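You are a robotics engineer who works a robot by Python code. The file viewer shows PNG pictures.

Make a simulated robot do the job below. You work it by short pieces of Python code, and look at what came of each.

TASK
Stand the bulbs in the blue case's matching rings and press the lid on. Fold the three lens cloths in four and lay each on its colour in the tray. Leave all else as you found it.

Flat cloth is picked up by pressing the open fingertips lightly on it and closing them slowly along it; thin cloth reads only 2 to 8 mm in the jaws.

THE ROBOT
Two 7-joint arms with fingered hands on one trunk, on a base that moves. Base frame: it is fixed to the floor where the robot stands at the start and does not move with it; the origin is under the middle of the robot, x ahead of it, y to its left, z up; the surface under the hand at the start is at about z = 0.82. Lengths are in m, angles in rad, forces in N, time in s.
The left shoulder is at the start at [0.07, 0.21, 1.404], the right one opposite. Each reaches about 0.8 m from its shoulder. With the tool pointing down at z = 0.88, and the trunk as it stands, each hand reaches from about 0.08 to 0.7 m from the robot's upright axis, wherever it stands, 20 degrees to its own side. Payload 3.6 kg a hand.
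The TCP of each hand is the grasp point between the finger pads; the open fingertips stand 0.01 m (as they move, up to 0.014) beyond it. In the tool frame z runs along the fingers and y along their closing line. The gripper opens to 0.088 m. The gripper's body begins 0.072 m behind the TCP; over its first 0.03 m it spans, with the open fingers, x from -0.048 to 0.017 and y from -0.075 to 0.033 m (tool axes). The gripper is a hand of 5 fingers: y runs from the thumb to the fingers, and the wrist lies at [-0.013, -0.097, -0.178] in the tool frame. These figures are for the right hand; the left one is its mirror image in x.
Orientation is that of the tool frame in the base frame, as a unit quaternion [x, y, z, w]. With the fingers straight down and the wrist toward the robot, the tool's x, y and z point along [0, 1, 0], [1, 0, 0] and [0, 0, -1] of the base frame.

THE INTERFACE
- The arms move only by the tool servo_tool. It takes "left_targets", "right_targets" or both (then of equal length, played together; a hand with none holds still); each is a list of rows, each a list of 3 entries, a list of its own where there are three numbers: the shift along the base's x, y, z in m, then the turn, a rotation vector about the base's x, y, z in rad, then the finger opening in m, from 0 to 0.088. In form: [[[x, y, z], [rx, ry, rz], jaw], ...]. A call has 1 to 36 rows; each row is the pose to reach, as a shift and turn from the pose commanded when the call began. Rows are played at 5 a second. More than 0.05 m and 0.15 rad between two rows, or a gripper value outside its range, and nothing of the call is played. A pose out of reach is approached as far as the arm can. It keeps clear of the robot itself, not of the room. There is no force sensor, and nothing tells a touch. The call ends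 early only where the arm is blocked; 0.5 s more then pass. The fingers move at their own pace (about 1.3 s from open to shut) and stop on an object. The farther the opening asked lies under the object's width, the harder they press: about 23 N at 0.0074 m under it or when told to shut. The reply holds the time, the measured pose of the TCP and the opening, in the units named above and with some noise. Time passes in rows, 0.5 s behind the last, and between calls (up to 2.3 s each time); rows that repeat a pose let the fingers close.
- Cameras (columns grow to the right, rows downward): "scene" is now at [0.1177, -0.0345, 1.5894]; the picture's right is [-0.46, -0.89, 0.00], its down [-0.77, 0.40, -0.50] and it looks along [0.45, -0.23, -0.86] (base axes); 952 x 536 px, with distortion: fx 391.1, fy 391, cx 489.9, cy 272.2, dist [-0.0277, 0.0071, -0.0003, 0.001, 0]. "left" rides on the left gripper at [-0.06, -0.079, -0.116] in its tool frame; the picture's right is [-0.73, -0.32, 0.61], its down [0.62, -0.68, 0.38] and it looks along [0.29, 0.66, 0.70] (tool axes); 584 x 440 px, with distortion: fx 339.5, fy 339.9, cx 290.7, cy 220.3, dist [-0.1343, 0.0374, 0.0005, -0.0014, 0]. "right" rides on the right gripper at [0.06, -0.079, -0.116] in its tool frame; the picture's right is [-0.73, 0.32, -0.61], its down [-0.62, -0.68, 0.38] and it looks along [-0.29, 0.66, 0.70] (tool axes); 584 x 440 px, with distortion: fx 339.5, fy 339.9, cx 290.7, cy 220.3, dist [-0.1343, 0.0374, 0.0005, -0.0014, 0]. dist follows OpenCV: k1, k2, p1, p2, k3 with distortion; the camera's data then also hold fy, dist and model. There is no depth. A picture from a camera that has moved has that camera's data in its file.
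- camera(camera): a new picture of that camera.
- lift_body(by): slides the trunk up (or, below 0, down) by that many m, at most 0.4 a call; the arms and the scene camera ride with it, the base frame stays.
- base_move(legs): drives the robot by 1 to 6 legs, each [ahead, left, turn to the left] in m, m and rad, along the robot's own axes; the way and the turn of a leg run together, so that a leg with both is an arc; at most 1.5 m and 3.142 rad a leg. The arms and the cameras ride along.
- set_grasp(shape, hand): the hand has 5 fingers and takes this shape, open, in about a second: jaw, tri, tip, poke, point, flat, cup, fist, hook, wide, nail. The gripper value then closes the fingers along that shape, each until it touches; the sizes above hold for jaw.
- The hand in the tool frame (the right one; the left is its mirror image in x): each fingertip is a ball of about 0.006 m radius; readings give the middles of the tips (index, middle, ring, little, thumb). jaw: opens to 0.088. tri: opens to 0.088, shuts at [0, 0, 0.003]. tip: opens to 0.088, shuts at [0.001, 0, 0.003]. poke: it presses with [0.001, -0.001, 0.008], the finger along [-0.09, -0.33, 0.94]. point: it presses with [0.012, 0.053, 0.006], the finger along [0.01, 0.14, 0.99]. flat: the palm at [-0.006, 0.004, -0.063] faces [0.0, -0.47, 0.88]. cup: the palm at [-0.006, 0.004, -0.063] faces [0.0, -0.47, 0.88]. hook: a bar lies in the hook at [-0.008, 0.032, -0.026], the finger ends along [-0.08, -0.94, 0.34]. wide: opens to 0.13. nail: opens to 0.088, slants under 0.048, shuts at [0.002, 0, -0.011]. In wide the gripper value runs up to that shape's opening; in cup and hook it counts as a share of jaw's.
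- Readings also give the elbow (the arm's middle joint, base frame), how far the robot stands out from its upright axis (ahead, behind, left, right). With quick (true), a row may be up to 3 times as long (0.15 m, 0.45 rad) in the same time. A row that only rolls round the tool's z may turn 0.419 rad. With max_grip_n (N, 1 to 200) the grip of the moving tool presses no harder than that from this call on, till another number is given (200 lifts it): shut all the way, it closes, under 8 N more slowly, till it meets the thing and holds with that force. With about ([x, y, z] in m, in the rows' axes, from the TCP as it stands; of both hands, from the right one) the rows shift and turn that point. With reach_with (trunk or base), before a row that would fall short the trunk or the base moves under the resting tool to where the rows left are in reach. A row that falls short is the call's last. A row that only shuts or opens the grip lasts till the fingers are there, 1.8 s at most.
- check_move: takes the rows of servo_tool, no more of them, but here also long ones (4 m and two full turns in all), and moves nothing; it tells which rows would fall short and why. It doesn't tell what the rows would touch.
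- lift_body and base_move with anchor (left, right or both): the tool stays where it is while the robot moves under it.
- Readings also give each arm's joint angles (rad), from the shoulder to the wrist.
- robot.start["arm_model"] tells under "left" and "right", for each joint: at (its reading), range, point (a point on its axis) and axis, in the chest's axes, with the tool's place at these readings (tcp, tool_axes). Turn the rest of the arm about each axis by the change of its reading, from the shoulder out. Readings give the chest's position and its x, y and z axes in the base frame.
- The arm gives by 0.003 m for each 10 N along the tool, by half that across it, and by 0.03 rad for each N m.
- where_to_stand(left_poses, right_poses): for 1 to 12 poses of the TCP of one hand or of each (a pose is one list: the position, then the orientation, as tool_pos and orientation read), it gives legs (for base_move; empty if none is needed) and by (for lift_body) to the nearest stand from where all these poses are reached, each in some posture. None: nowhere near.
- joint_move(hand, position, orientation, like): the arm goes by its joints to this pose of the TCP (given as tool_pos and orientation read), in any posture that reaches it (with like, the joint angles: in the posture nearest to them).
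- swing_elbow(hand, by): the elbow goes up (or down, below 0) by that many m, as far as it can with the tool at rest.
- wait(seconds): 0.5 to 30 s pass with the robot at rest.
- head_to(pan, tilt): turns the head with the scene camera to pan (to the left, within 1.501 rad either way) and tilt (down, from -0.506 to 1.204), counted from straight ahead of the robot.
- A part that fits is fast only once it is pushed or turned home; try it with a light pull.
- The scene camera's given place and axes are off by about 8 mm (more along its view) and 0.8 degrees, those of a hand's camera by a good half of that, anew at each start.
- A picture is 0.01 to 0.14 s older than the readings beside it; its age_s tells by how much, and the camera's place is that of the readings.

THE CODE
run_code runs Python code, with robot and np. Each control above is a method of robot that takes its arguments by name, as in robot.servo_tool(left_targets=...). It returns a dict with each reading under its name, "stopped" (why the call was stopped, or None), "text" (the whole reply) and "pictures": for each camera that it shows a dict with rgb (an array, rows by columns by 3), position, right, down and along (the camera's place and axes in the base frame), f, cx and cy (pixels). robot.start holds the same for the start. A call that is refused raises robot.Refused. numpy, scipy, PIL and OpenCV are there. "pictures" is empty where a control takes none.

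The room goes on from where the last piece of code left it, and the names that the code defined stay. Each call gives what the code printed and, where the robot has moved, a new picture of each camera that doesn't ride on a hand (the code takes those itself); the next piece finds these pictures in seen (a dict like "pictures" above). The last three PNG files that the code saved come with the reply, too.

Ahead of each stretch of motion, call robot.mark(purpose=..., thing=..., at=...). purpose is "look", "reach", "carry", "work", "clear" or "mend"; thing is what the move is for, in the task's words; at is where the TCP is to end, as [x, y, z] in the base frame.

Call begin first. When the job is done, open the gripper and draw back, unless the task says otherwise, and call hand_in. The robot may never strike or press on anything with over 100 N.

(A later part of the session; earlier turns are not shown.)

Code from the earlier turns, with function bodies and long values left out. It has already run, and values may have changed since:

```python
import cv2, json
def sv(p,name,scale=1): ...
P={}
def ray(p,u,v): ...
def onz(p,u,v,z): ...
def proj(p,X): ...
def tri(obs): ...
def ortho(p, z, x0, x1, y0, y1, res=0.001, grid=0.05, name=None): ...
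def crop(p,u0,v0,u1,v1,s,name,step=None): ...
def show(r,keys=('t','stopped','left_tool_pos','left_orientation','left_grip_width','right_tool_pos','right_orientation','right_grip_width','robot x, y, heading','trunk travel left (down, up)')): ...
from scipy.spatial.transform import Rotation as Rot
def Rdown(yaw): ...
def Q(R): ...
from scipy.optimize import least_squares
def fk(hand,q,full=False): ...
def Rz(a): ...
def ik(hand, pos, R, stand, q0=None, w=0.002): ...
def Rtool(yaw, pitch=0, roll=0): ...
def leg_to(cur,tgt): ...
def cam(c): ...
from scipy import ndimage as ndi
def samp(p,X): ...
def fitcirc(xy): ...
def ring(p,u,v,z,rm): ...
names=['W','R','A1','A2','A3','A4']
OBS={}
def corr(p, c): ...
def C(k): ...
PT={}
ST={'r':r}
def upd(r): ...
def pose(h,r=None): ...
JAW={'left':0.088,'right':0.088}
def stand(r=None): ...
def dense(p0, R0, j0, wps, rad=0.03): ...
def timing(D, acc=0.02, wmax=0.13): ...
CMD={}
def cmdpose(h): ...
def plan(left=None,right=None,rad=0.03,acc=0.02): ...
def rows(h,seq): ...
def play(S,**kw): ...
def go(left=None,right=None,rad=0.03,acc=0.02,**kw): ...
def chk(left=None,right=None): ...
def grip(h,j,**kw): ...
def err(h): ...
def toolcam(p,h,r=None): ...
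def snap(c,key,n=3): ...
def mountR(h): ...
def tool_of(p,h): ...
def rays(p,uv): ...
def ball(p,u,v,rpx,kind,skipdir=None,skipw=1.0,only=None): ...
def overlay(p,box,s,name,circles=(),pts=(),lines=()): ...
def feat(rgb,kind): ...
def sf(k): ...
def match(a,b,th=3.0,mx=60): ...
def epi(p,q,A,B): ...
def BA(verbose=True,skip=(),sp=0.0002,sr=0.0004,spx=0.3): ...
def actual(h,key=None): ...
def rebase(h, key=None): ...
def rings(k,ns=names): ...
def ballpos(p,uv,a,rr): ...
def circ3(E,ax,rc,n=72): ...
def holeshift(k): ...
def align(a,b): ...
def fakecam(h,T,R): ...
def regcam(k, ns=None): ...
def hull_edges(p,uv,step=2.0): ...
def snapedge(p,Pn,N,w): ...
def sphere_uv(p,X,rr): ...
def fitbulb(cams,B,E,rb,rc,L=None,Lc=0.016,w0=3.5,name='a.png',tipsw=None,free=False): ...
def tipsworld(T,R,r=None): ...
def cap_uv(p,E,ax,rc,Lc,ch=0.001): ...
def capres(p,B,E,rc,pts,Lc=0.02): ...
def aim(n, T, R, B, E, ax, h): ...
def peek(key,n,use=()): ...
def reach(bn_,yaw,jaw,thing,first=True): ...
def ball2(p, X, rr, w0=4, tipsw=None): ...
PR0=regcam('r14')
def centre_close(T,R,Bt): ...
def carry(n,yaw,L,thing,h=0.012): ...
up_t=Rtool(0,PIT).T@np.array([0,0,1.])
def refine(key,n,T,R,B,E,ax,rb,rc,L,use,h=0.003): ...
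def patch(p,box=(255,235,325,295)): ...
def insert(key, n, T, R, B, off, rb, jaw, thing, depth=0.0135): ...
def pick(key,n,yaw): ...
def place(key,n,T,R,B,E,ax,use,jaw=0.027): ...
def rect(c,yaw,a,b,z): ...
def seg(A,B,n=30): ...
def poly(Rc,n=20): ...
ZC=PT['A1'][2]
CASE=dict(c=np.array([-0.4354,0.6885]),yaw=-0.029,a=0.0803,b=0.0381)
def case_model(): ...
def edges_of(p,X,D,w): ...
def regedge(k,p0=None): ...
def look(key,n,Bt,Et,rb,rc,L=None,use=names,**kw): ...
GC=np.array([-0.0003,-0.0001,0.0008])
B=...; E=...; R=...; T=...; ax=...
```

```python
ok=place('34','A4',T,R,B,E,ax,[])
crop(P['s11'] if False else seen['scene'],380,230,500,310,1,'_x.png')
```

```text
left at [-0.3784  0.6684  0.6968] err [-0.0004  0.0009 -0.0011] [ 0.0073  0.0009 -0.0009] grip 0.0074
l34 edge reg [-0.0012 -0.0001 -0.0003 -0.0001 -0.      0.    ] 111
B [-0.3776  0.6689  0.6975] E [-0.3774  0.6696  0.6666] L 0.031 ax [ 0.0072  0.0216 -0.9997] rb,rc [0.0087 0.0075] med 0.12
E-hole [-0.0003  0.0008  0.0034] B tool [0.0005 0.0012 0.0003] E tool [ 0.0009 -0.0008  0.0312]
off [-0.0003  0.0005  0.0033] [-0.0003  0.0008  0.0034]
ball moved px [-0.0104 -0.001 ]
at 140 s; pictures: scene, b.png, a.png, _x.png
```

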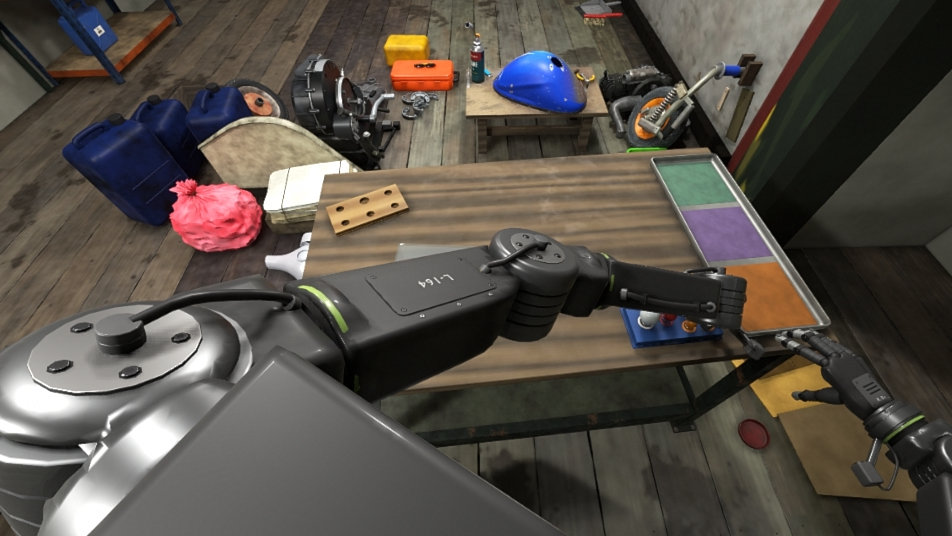

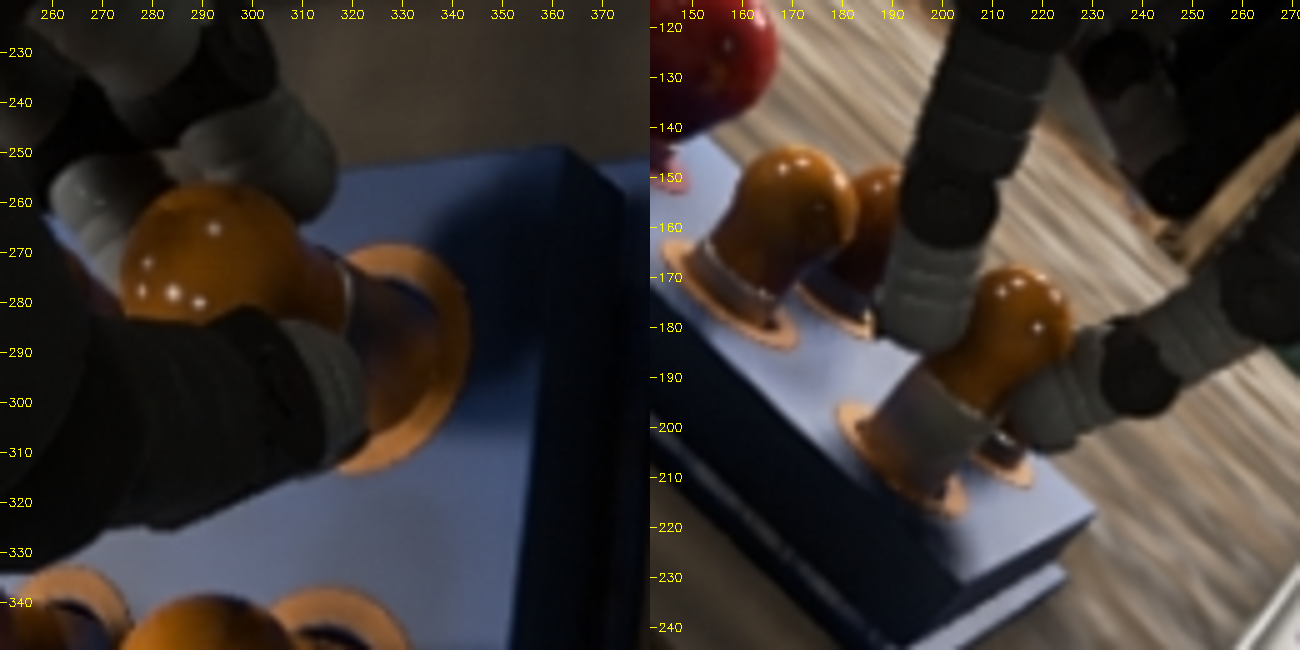

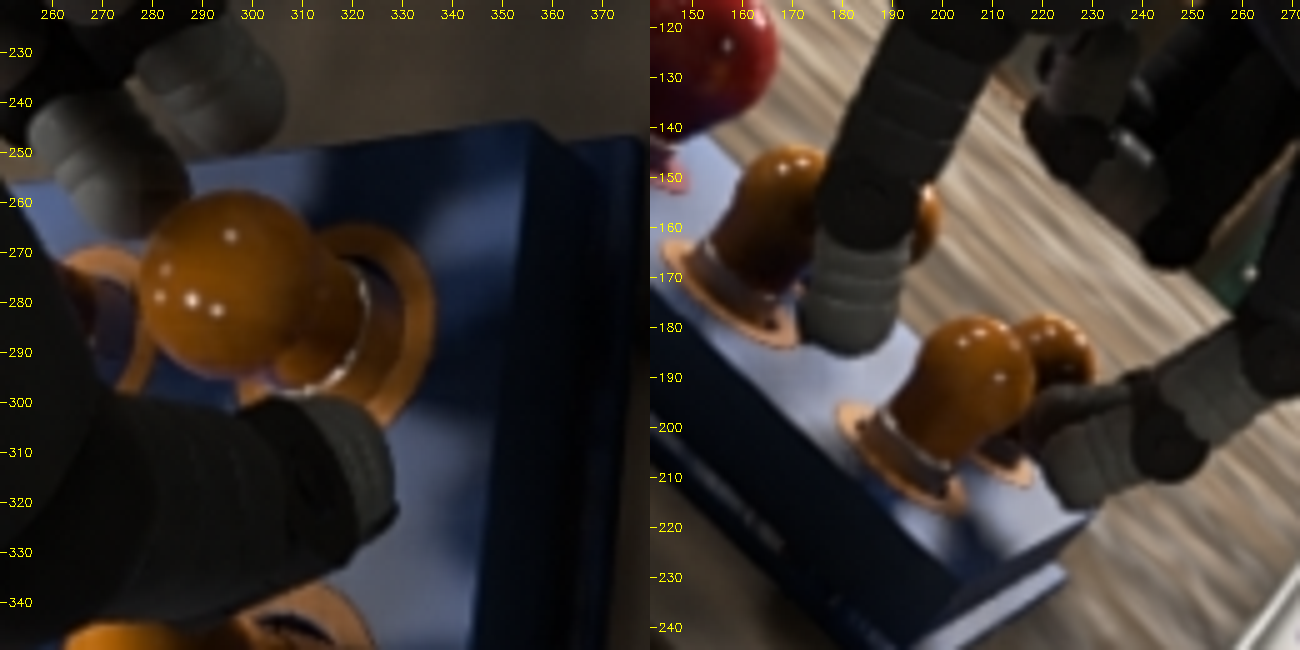

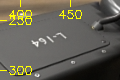

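```python
import os;os.remove('_x.png')
crop(P['s11'],380,230,500,310,10,'a.png');crop(P['s6'],400,300,510,370,10,'b.png');crop(P['s3'],115,255,215,315,12,'c.png')
for pit in (0,0.12):
  for yaw in (1.54,):
    for z in (0.70,0.78):
      for q0 in ([1.365, 0.028, -2.063, 1.361, 0.639, -1.272, 2.016],[0.43,-0.2,-0.65,1.33,-0.5,-1.32,0.95]):
        print(pit,z,ik('left',[-0.435,0.6885,z],Rtool(yaw,pit),stand(),q0))
print(chk(left=[([-0.435,0.6885,0.78],Rtool(1.54,0)),([-0.435,0.6885,0.70],Rtool(1.54,0))]))
```

```text
0 0.7 (array([ 1.1322, -0.3531, -1.7274,  0.5146,  0.6823, -1.2948,  1.7897]), np.float64(8.367793996199022e-05), array([-0.7229,  0.573 ,  0.9835]))
0 0.7 (array([ 1.1321, -0.3531, -1.7273,  0.5146,  0.6821, -1.2948,  1.7897]), np.float64(8.36718964036765e-05), array([-0.7229,  0.573 ,  0.9835]))
0 0.78 (array([ 1.4936, -0.2761, -2.0875,  0.865 ,  1.1943, -1.3333,  1.9559]), np.float64(5.3746924370006676e-05), array([-0.7201,  0.6171,  1.0691]))
0 0.78 (array([ 0.7424, -0.4014, -0.5519,  0.9049, -0.4957, -1.4137,  1.2669]), np.float64(0.03668479180373048), array([-0.7496,  0.5376,  0.9187]))
0.12 0.7 (array([ 1.0788, -0.3787, -1.6807,  0.5094,  0.4766, -1.3422,  1.8417]), np.float64(8.086028065200482e-05), array([-0.723 ,  0.5611,  0.9733]))
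0.12 0.7 (array([ 1.0788, -0.3787, -1.6807,  0.5094,  0.4766, -1.3421,  1.8417]), np.float64(8.085949465016381e-05), array([-0.723 ,  0.5611,  0.9733]))
0.12 0.78 (array([ 1.4859, -0.3121, -2.133 ,  0.8807,  1.1074, -1.3803,  2.0374]), np.float64(5.972276944690115e-05), array([-0.7152,  0.6079,  1.0661]))
0.12 0.78 (array([ 0.6472, -0.4014, -0.5817,  1.014 , -0.6564, -1.4137,  1.2741]), np.float64(0.0326635260025263), array([-0.761 ,  0.5221,  0.8999]))
every row is in reach
left fingertips at the last pose, as now bent (base frame): [[-0.428, 0.708, 0.696], [-0.442, 0.709, 0.695], [-0.456, 0.683, 0.744], [-0.465, 0.683, 0.75], [-0.436, 0.668, 0.696]]
at 140 s; pictures: scene, a.png, b.png, c.png
```

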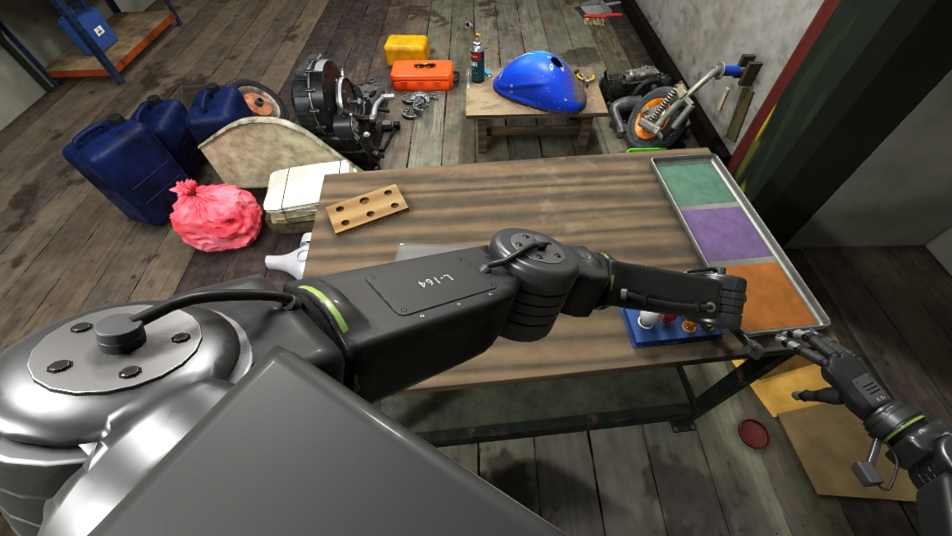

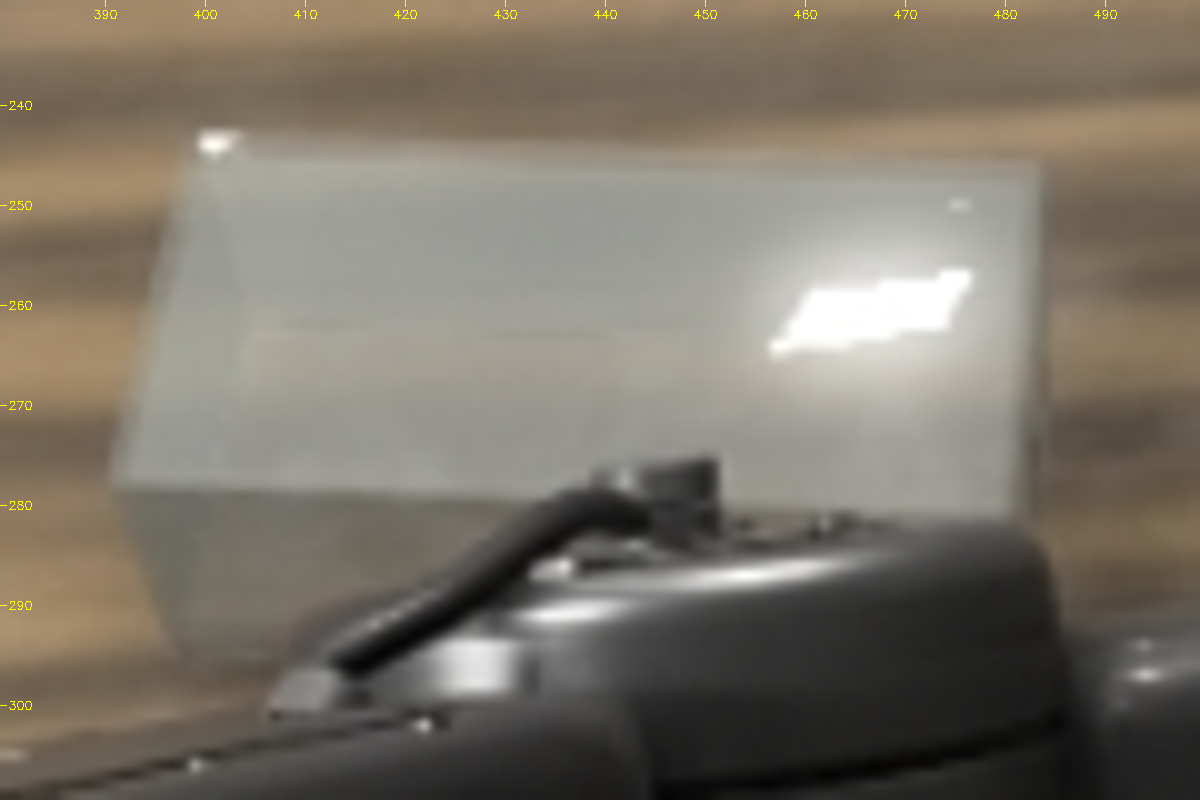

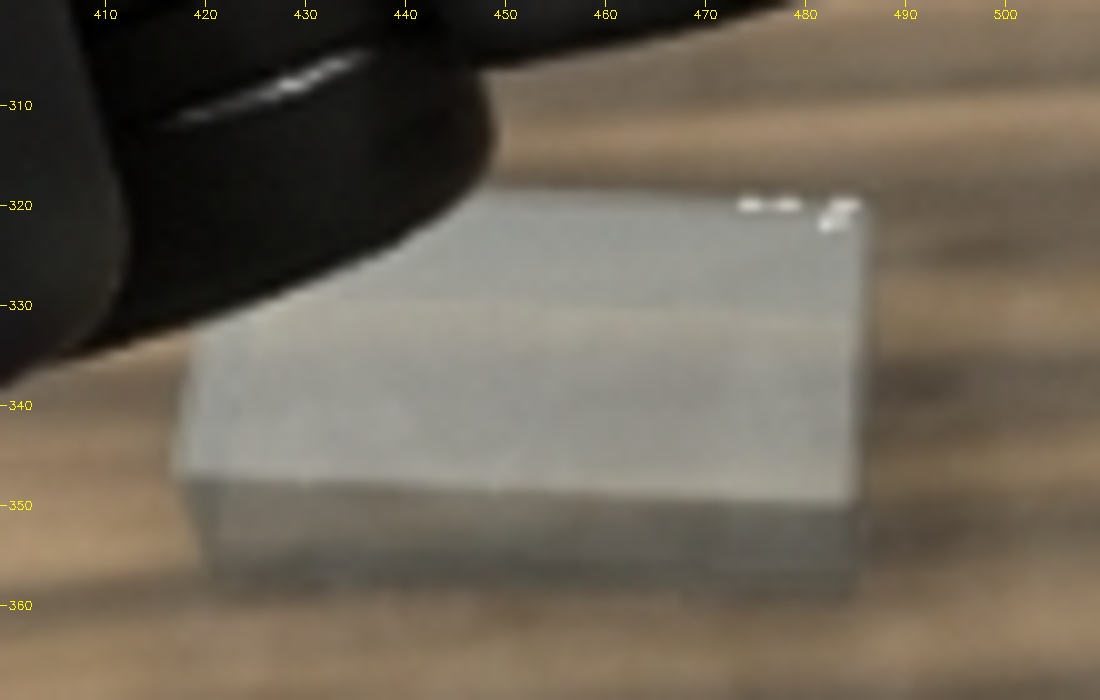

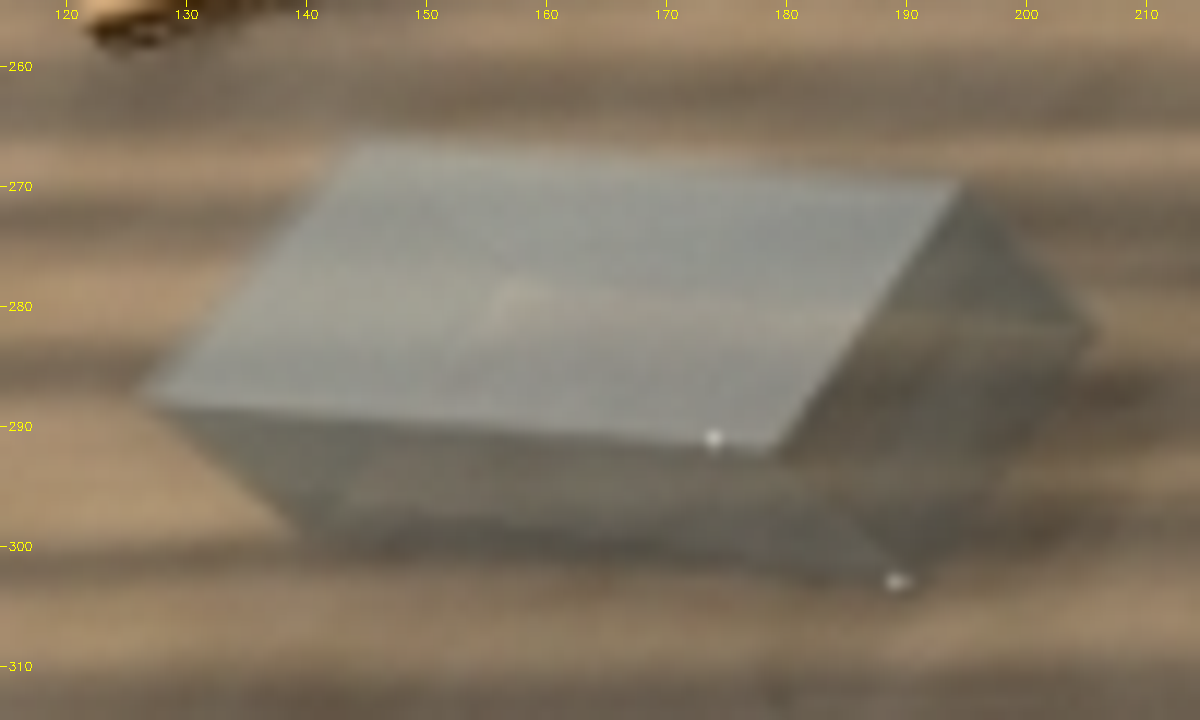

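```python
ZT=0.646
# corners: 0 near-left,1 near-right,2 far-right,3 far-left ; t=top,b=bottom
LO=[('s11','t',3,398.5,242.5),('s11','t',2,483.5,245.5),('s11','t',0,390.3,277.8),('s11','b',0,397.3,295),
    ('s6','t',2,486.3,320),('s6','t',1,484.8,349.6),('s6','t',0,416.7,346.6),('s6','b',0,420.3,357.3),('s6','b',1,484.8,360),
    ('s3','t',3,143.3,265.6),('s3','t',2,194.8,269.5),('s3','t',1,178.8,292.2),('s3','t',0,126,287.6),('s3','b',0,140.3,299.7),('s3','b',1,190.3,303.7),('s3','b',2,206,281.8)]
def f(x):
    return np.concatenate([proj(C(k),rect(x[:2],x[2],x[3],x[4],x[5] if t=='t' else x[6])[i])[0]-[u,v] for k,t,i,u,v in LO])
s=least_squares(f,[-0.87,0.84,-0.15,0.084,0.042,0.71,0.646],x_scale=0.001);print(s.x,np.abs(s.fun).max());LID=s.x
for st in [(-0.72,0.27,1.0,1.104),(-0.6,0.27,1.0,1.104),(-0.6,0.27,1.2,1.104),(-0.45,0.27,1.3,1.104),(-0.35,0.27,1.4,1.104)]:
    print(st,[np.round(ik('left',[-0.435,0.6885,z],Rtool(1.54,0),st,[1.14,-0.11,-1.72,0.89,0.46,-1.06,1.54])[0],2) for z in (0.69,0.76)])
print(ik('left',[LID[0],LID[1],0.69],Rtool(LID[2]+np.pi/2,0),stand(),[1.14,-0.11,-1.72,0.89,0.46,-1.06,1.54]))
```

```text
[-0.854   0.8468 -0.1808  0.0838  0.0418  0.7059  0.645 ] 0.8762632623059403
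(-0.72, 0.27, 1.0, 1.104) [array([ 1.43, -0.04, -2.22,  1.4 ,  0.94, -1.3 ,  2.32]), array([ 1.69, -0.06, -2.28,  1.56,  1.15, -1.26,  2.36])]
(-0.6, 0.27, 1.0, 1.104) [array([ 1.53,  0.22, -2.37,  1.87,  0.77, -1.34,  2.57]), array([ 1.79,  0.18, -2.41,  2.03,  0.95, -1.29,  2.61])]
(-0.6, 0.27, 1.2, 1.104) [array([ 1.47,  0.04, -2.28,  1.71,  0.78, -1.31,  2.39]), array([ 1.74,  0.  , -2.31,  1.86,  0.98, -1.26,  2.44])]
(-0.45, 0.27, 1.3, 1.104) [array([ 1.38,  0.45, -2.24,  2.06,  0.43, -1.4 ,  2.28]), array([ 1.73,  0.36, -2.39,  2.23,  0.65, -1.33,  2.43])]
(-0.35, 0.27, 1.4, 1.104) [array([ 0.82,  0.86, -1.63,  2.16,  0.14, -1.37,  1.68]), array([ 1.45,  0.82, -2.13,  2.33,  0.39, -1.39,  1.97])]
(array([ 0.6692,  1.1891, -1.3069,  1.9191,  0.3264, -1.0706,  1.6158]), np.float64(1.8377963052700355e-05), array([-1.1399,  0.7017,  0.9996]))
at 140 s; pictures: none, as the robot has not moved
```

```python
pc,Rc=CMD['left'];Rl=Rtool(LID[2]+np.pi/2,0);Hl=np.array([LID[0],LID[1],0.745])
robot.mark(purpose='reach',thing='lid',at=Hl.tolist())
go(left=[(pc+[0,0,0.03],Rc,None,0.015),(np.r_[pc[:2],0.765],Rc,None,0.04),(Hl+[0.02,-0.005,0.02],Rl,0.088),(Hl,Rl,0.088,0.02)],rad=0.035)
r=upd(robot.set_grasp(shape='wide',hand='left'));JAW['left']=0.13;print(r['left_fingertips'],r['left_grip_width'])
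T,R=actual('left','l35');snap('right','r35');snap('scene','s35');err('left');print(T-Hl)
def boxlines(c,yaw,a,b,z0,z1):
    A=rect(c,yaw,a,b,z0);B=rect(c,yaw,a,b,z1);return [poly(A),poly(B)]+[seg(A[i],B[i]) for i in range(4)]
overlay(C('l35'),(0,0,584,440),2,'a.png',lines=boxlines(LID[:2],*LID[2:5],LID[6],LID[5]));sv(P['l35'],'b.png',2)
crop(P['r35'],10,40,270,280,4,'c.png')
```

```text
[[-0.005, 0.071, -0.0116], [0.0095, 0.0702, -0.0103], [0.0234, 0.0637, -0.0102], [0.0403, 0.0574, -0.0226], [0.0009, -0.07, -0.0113]] 0.1266
left at [-0.8534  0.8465  0.743 ] err [ 0.0006 -0.0003 -0.002 ] [-0.0022 -0.0018 -0.0035] grip 0.1266
[-0.0001  0.0004 -0.0021]
at 146 s; pictures: scene, a.png, b.png, c.png
```

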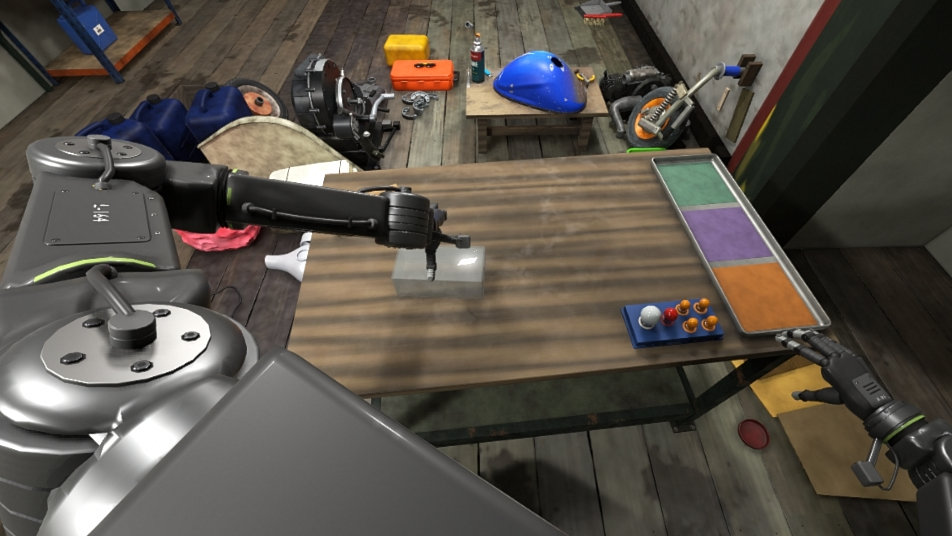

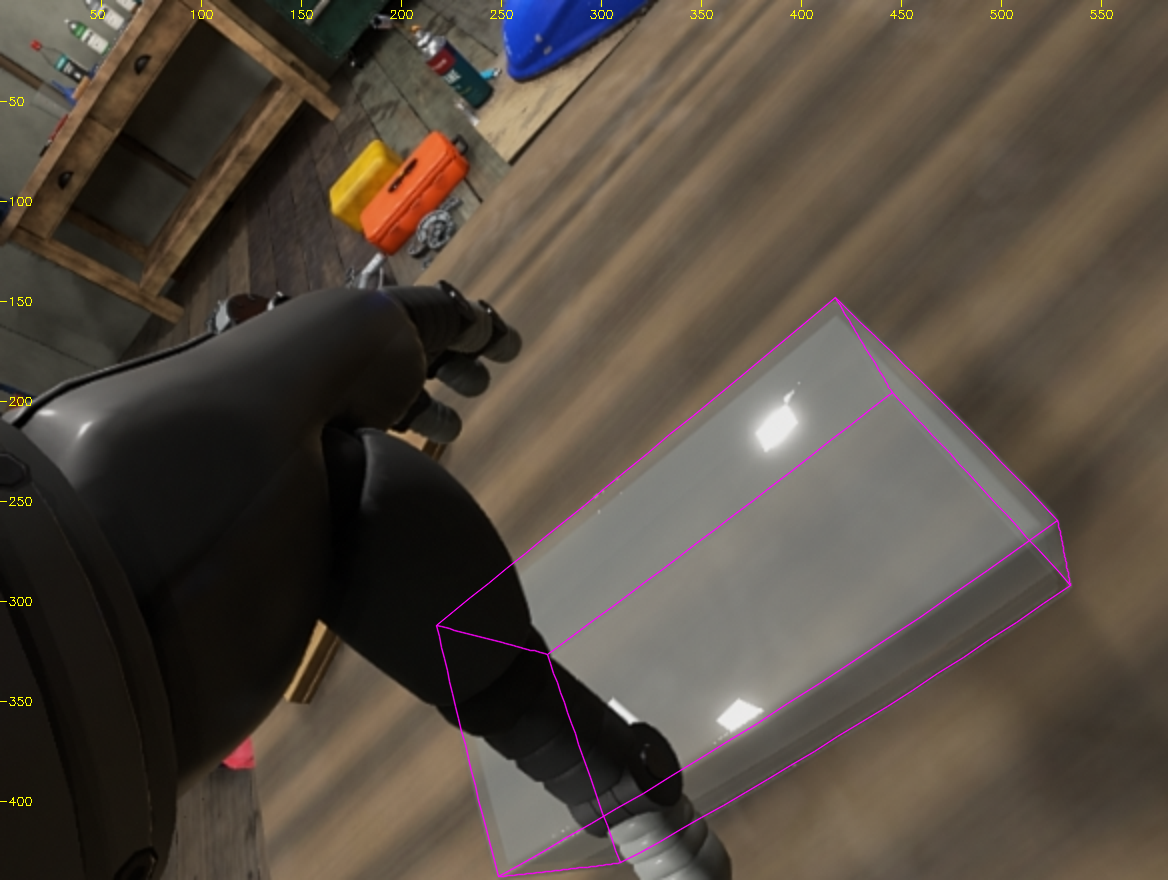

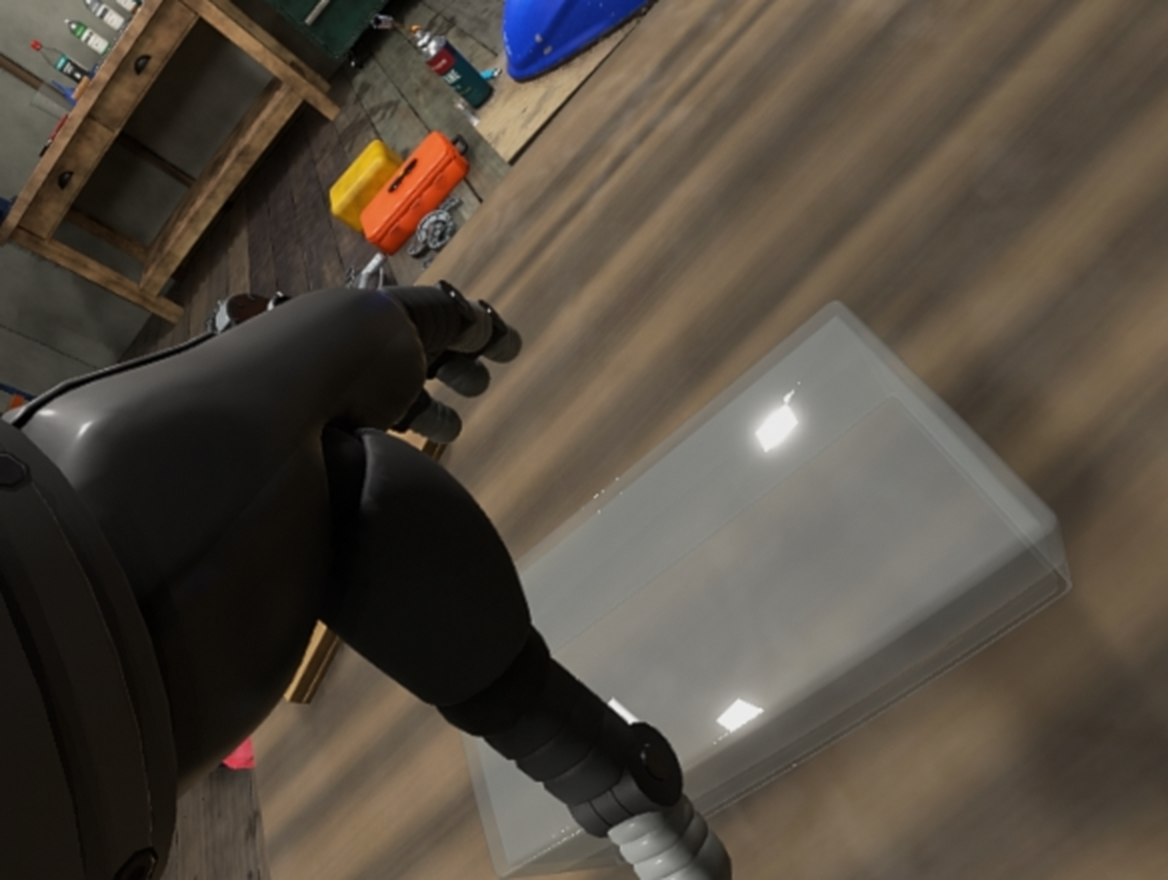

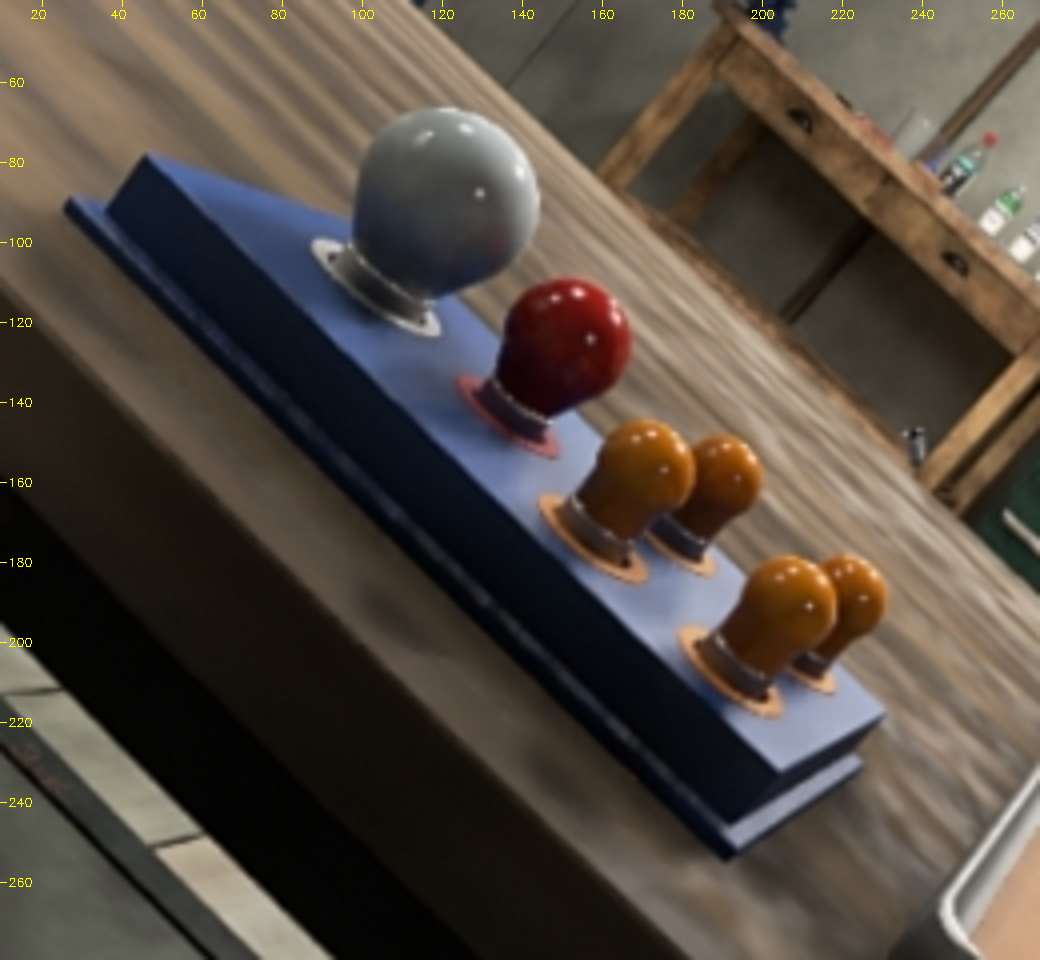

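```python
CMD['left']=(T,R)
Gl=np.array([LID[0],LID[1],0.686])-Rl@[0.002,0,0]
robot.mark(purpose='reach',thing='lid',at=Gl.tolist())
go(left=[(Gl+[0,0,0.025],Rl,0.11,0.025),(Gl,Rl,0.098,0.012)])
T,R=actual('left','l36');print(T-Gl,ST['r']['left_fingertips'])
grip('left',0.06,max_grip_n=15)
T,R=actual('left','l37');print(T-Gl,ST['r']['left_fingertips']);err('left')
overlay(C('l37'),(0,0,584,440),2,'a.png',lines=boxlines(LID[:2],*LID[2:5],LID[6],LID[5]))
```

```text
[0.0007 0.0004 0.0015] [[-0.005, 0.0539, -0.0003], [0.0087, 0.0558, -0.0002], [0.0233, 0.0562, -0.0029], [0.0353, 0.0532, -0.0196], [0.0002, -0.055, -0.0023]]
[ 0.0017 -0.0015  0.0038] [[-0.0039, 0.051, 0.0016], [0.0088, 0.048, 0.0017], [0.0236, 0.0483, -0.0001], [0.0363, 0.048, -0.0156], [-0.0007, -0.0496, 0.0007]]
left at [-0.8516  0.8466  0.6888] err [0.0004 0.0001 0.0028] [0.0063 0.0034 0.0045] grip 0.0907
at 148 s; pictures: scene, a.png
```

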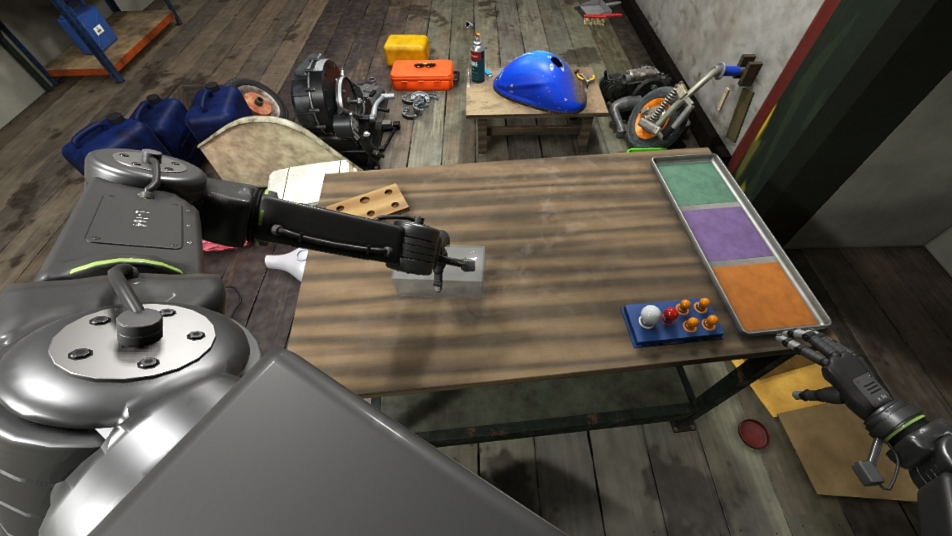

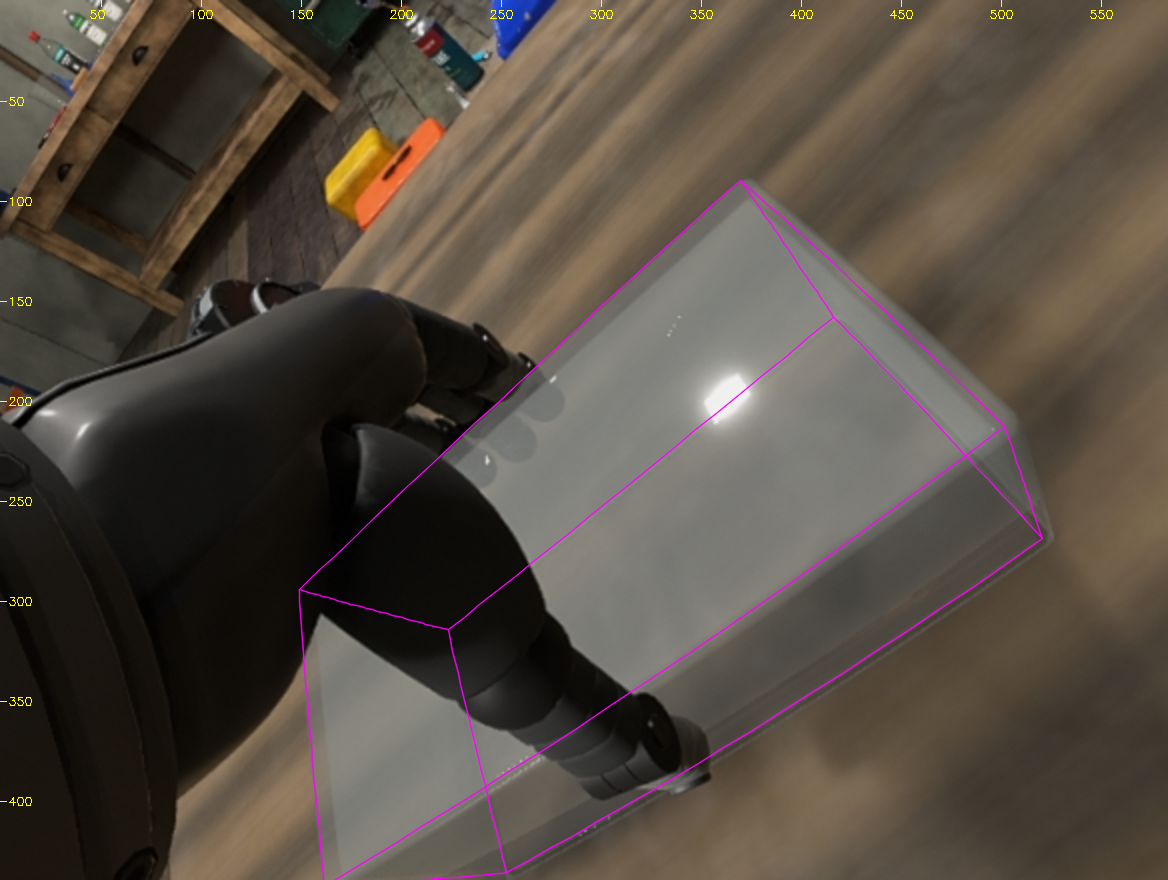

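```python
CMD['left']=(Gl,Rl)
dyaw=CASE['yaw']-LID[2];Rk=Rz(dyaw)@Rl
Hk=np.r_[CASE['c'],0.686+0.072]-Rk@[0.001,0.0,0]
robot.mark(purpose='carry',thing='lid',at=Hk.tolist())
go(left=[(Gl+[0,0,0.015],Rl,0.06,0.01),(Gl+[0.01,0,0.085],Rl,0.06,0.03),(Hk+[-0.03,0.01,0.012],Rk,0.06,0.04),(Hk,Rk,0.06,0.015)],rad=0.035)
T,R=actual('left','l38');snap('right','r38');snap('scene','s38');err('left');print(T-Hk,ST['r']['left_fingertips'],ST['r']['left_joint angles'])
sv(P['l38'],'a.png',2);sv(P['r38'],'b.png',2)
```

```text
left at [-0.4316  0.6876  0.7594] err [ 0.0028 -0.0009  0.0014] [0.006  0.0019 0.001 ] grip 0.0811
[0.003  0.0004 0.0024] [[-0.0051, 0.0526, -0.0001], [0.009, 0.0497, 0.0028], [0.0226, 0.0482, 0.0007], [0.0363, 0.048, -0.0156], [-0.0002, -0.0486, 0.0007]] [1.356, -0.246, -1.901, 0.826, 0.951, -1.4, 1.916]
at 152 s; pictures: scene, a.png, b.png
```

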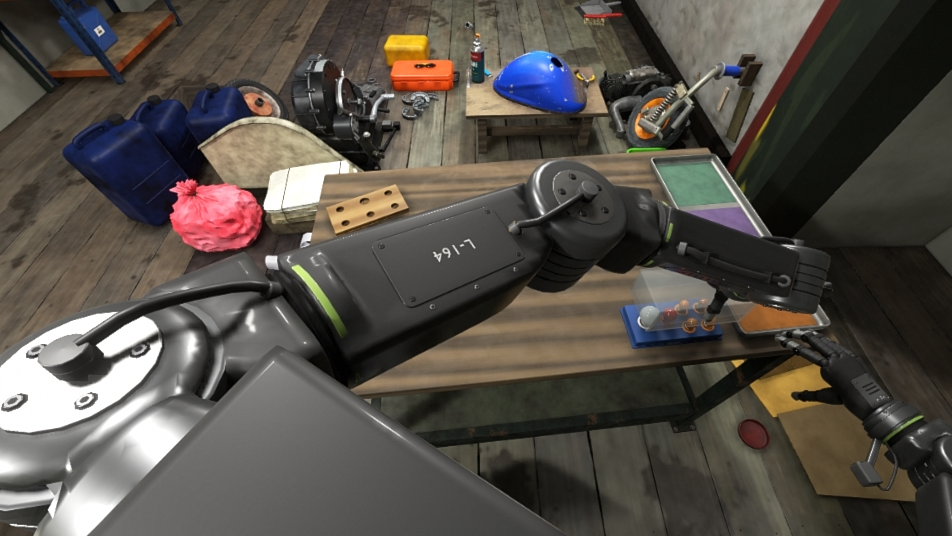

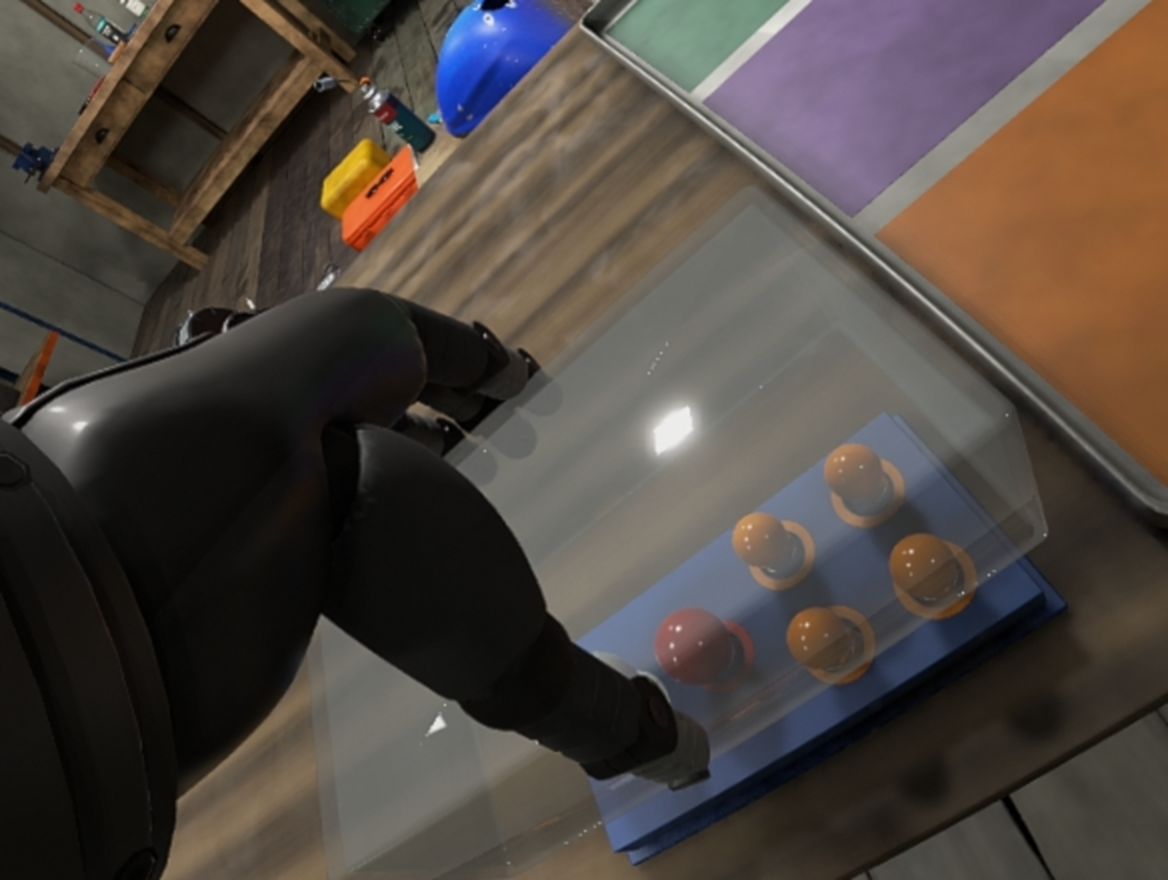

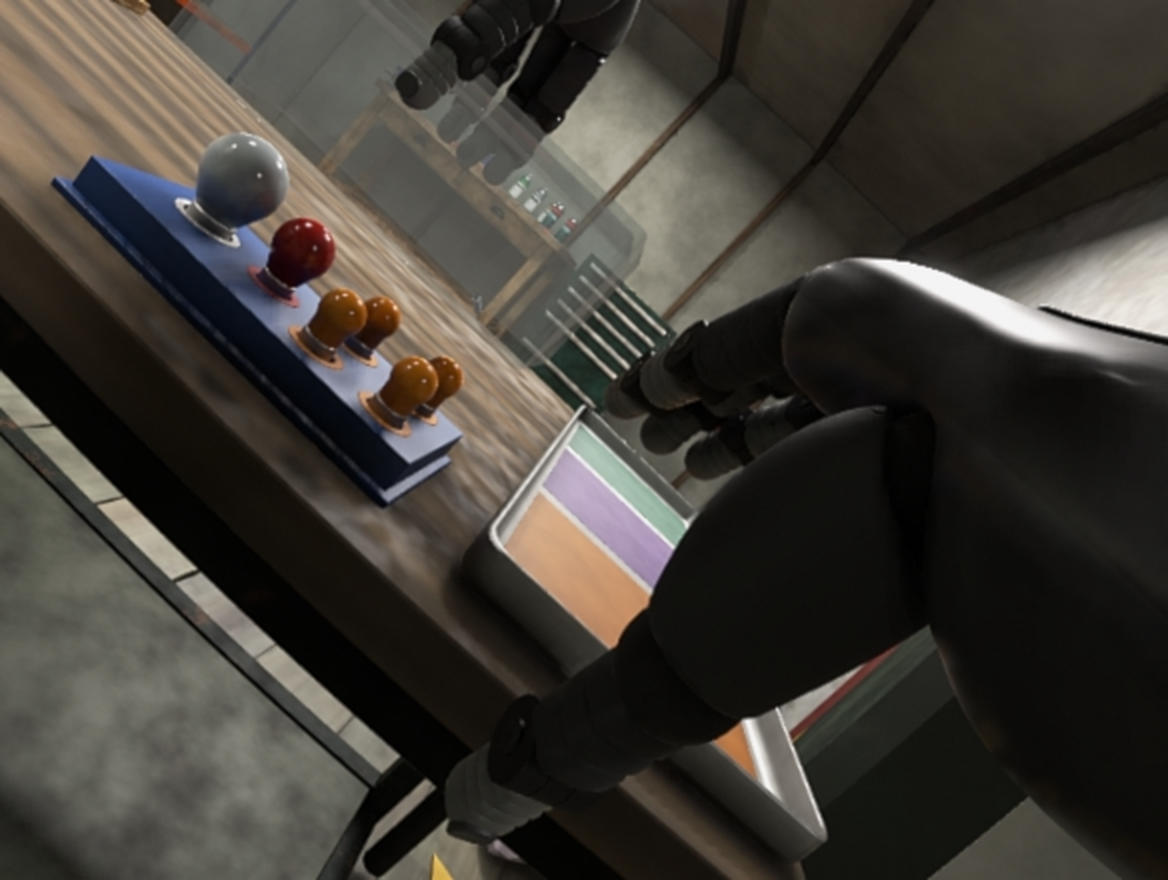

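```python
def enh(rgb,k=3.0):
    f=rgb.astype(np.float32);b=cv2.GaussianBlur(f,(0,0),6);return np.clip(128+(f-b)*k+0.3*(b-110),0,255).astype(np.uint8)
def diffim(a,b):
    a=a.astype(np.float32);b=b.astype(np.float32)
    g=np.median((a[300:430,0:130]+2)/(b[300:430,0:130]+2),axis=(0,1));return np.clip(128+(a/g-b)*3,0,255).astype(np.uint8)
def lidpts(c,Rm,a,b,h):
    # c: centre of the rim; returns bottom and top loops
    L=np.array([[sa*a,sb*b,0] for sa,sb in ((-1,-1),(1,-1),(1,1),(-1,1),(-1,-1))]);return c+L@Rm.T,c+(L+[0,0,h])@Rm.T
def lidlines(c,Rm,a=0.0838,b=0.0418,h=0.061):
    A,B=lidpts(c,Rm,a,b,h);return [poly(A),poly(B)]+[seg(A[i],B[i]) for i in range(4)]
pl=regedge('l38');dT=pl['position']-C('l38')['position']
T37,R37=tool_of(P['l37'],'left')
ct=R37.T@(np.r_[LID[:2],0.645]+[0.002,-0.001,0]-T37);Rt=R37.T@Rz(LID[2])
c=T+dT+R@ct;Rm=R@Rt;print(c,Rot.from_matrix(Rm).as_rotvec())
overlay(dict(PR0,rgb=diffim(P['r38']['rgb'],P['r35']['rgb'])),(60,0,350,220),4,'a.png',lines=lidlines(c,Rm))
crop(diffim(P['r38']['rgb'],P['r35']['rgb']),60,0,350,220,4,'b.png')
crop(enh(P['l38']['rgb']),140,80,550,440,3,'c.png')
```

```text
l38 edge reg [ 0.0005  0.0001  0.0012 -0.0021  0.     -0.0005] 187
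[-0.4329  0.6899  0.7144] [-0.001  -0.0054 -0.0327]
at 152 s; pictures: a.png, b.png, c.png
```

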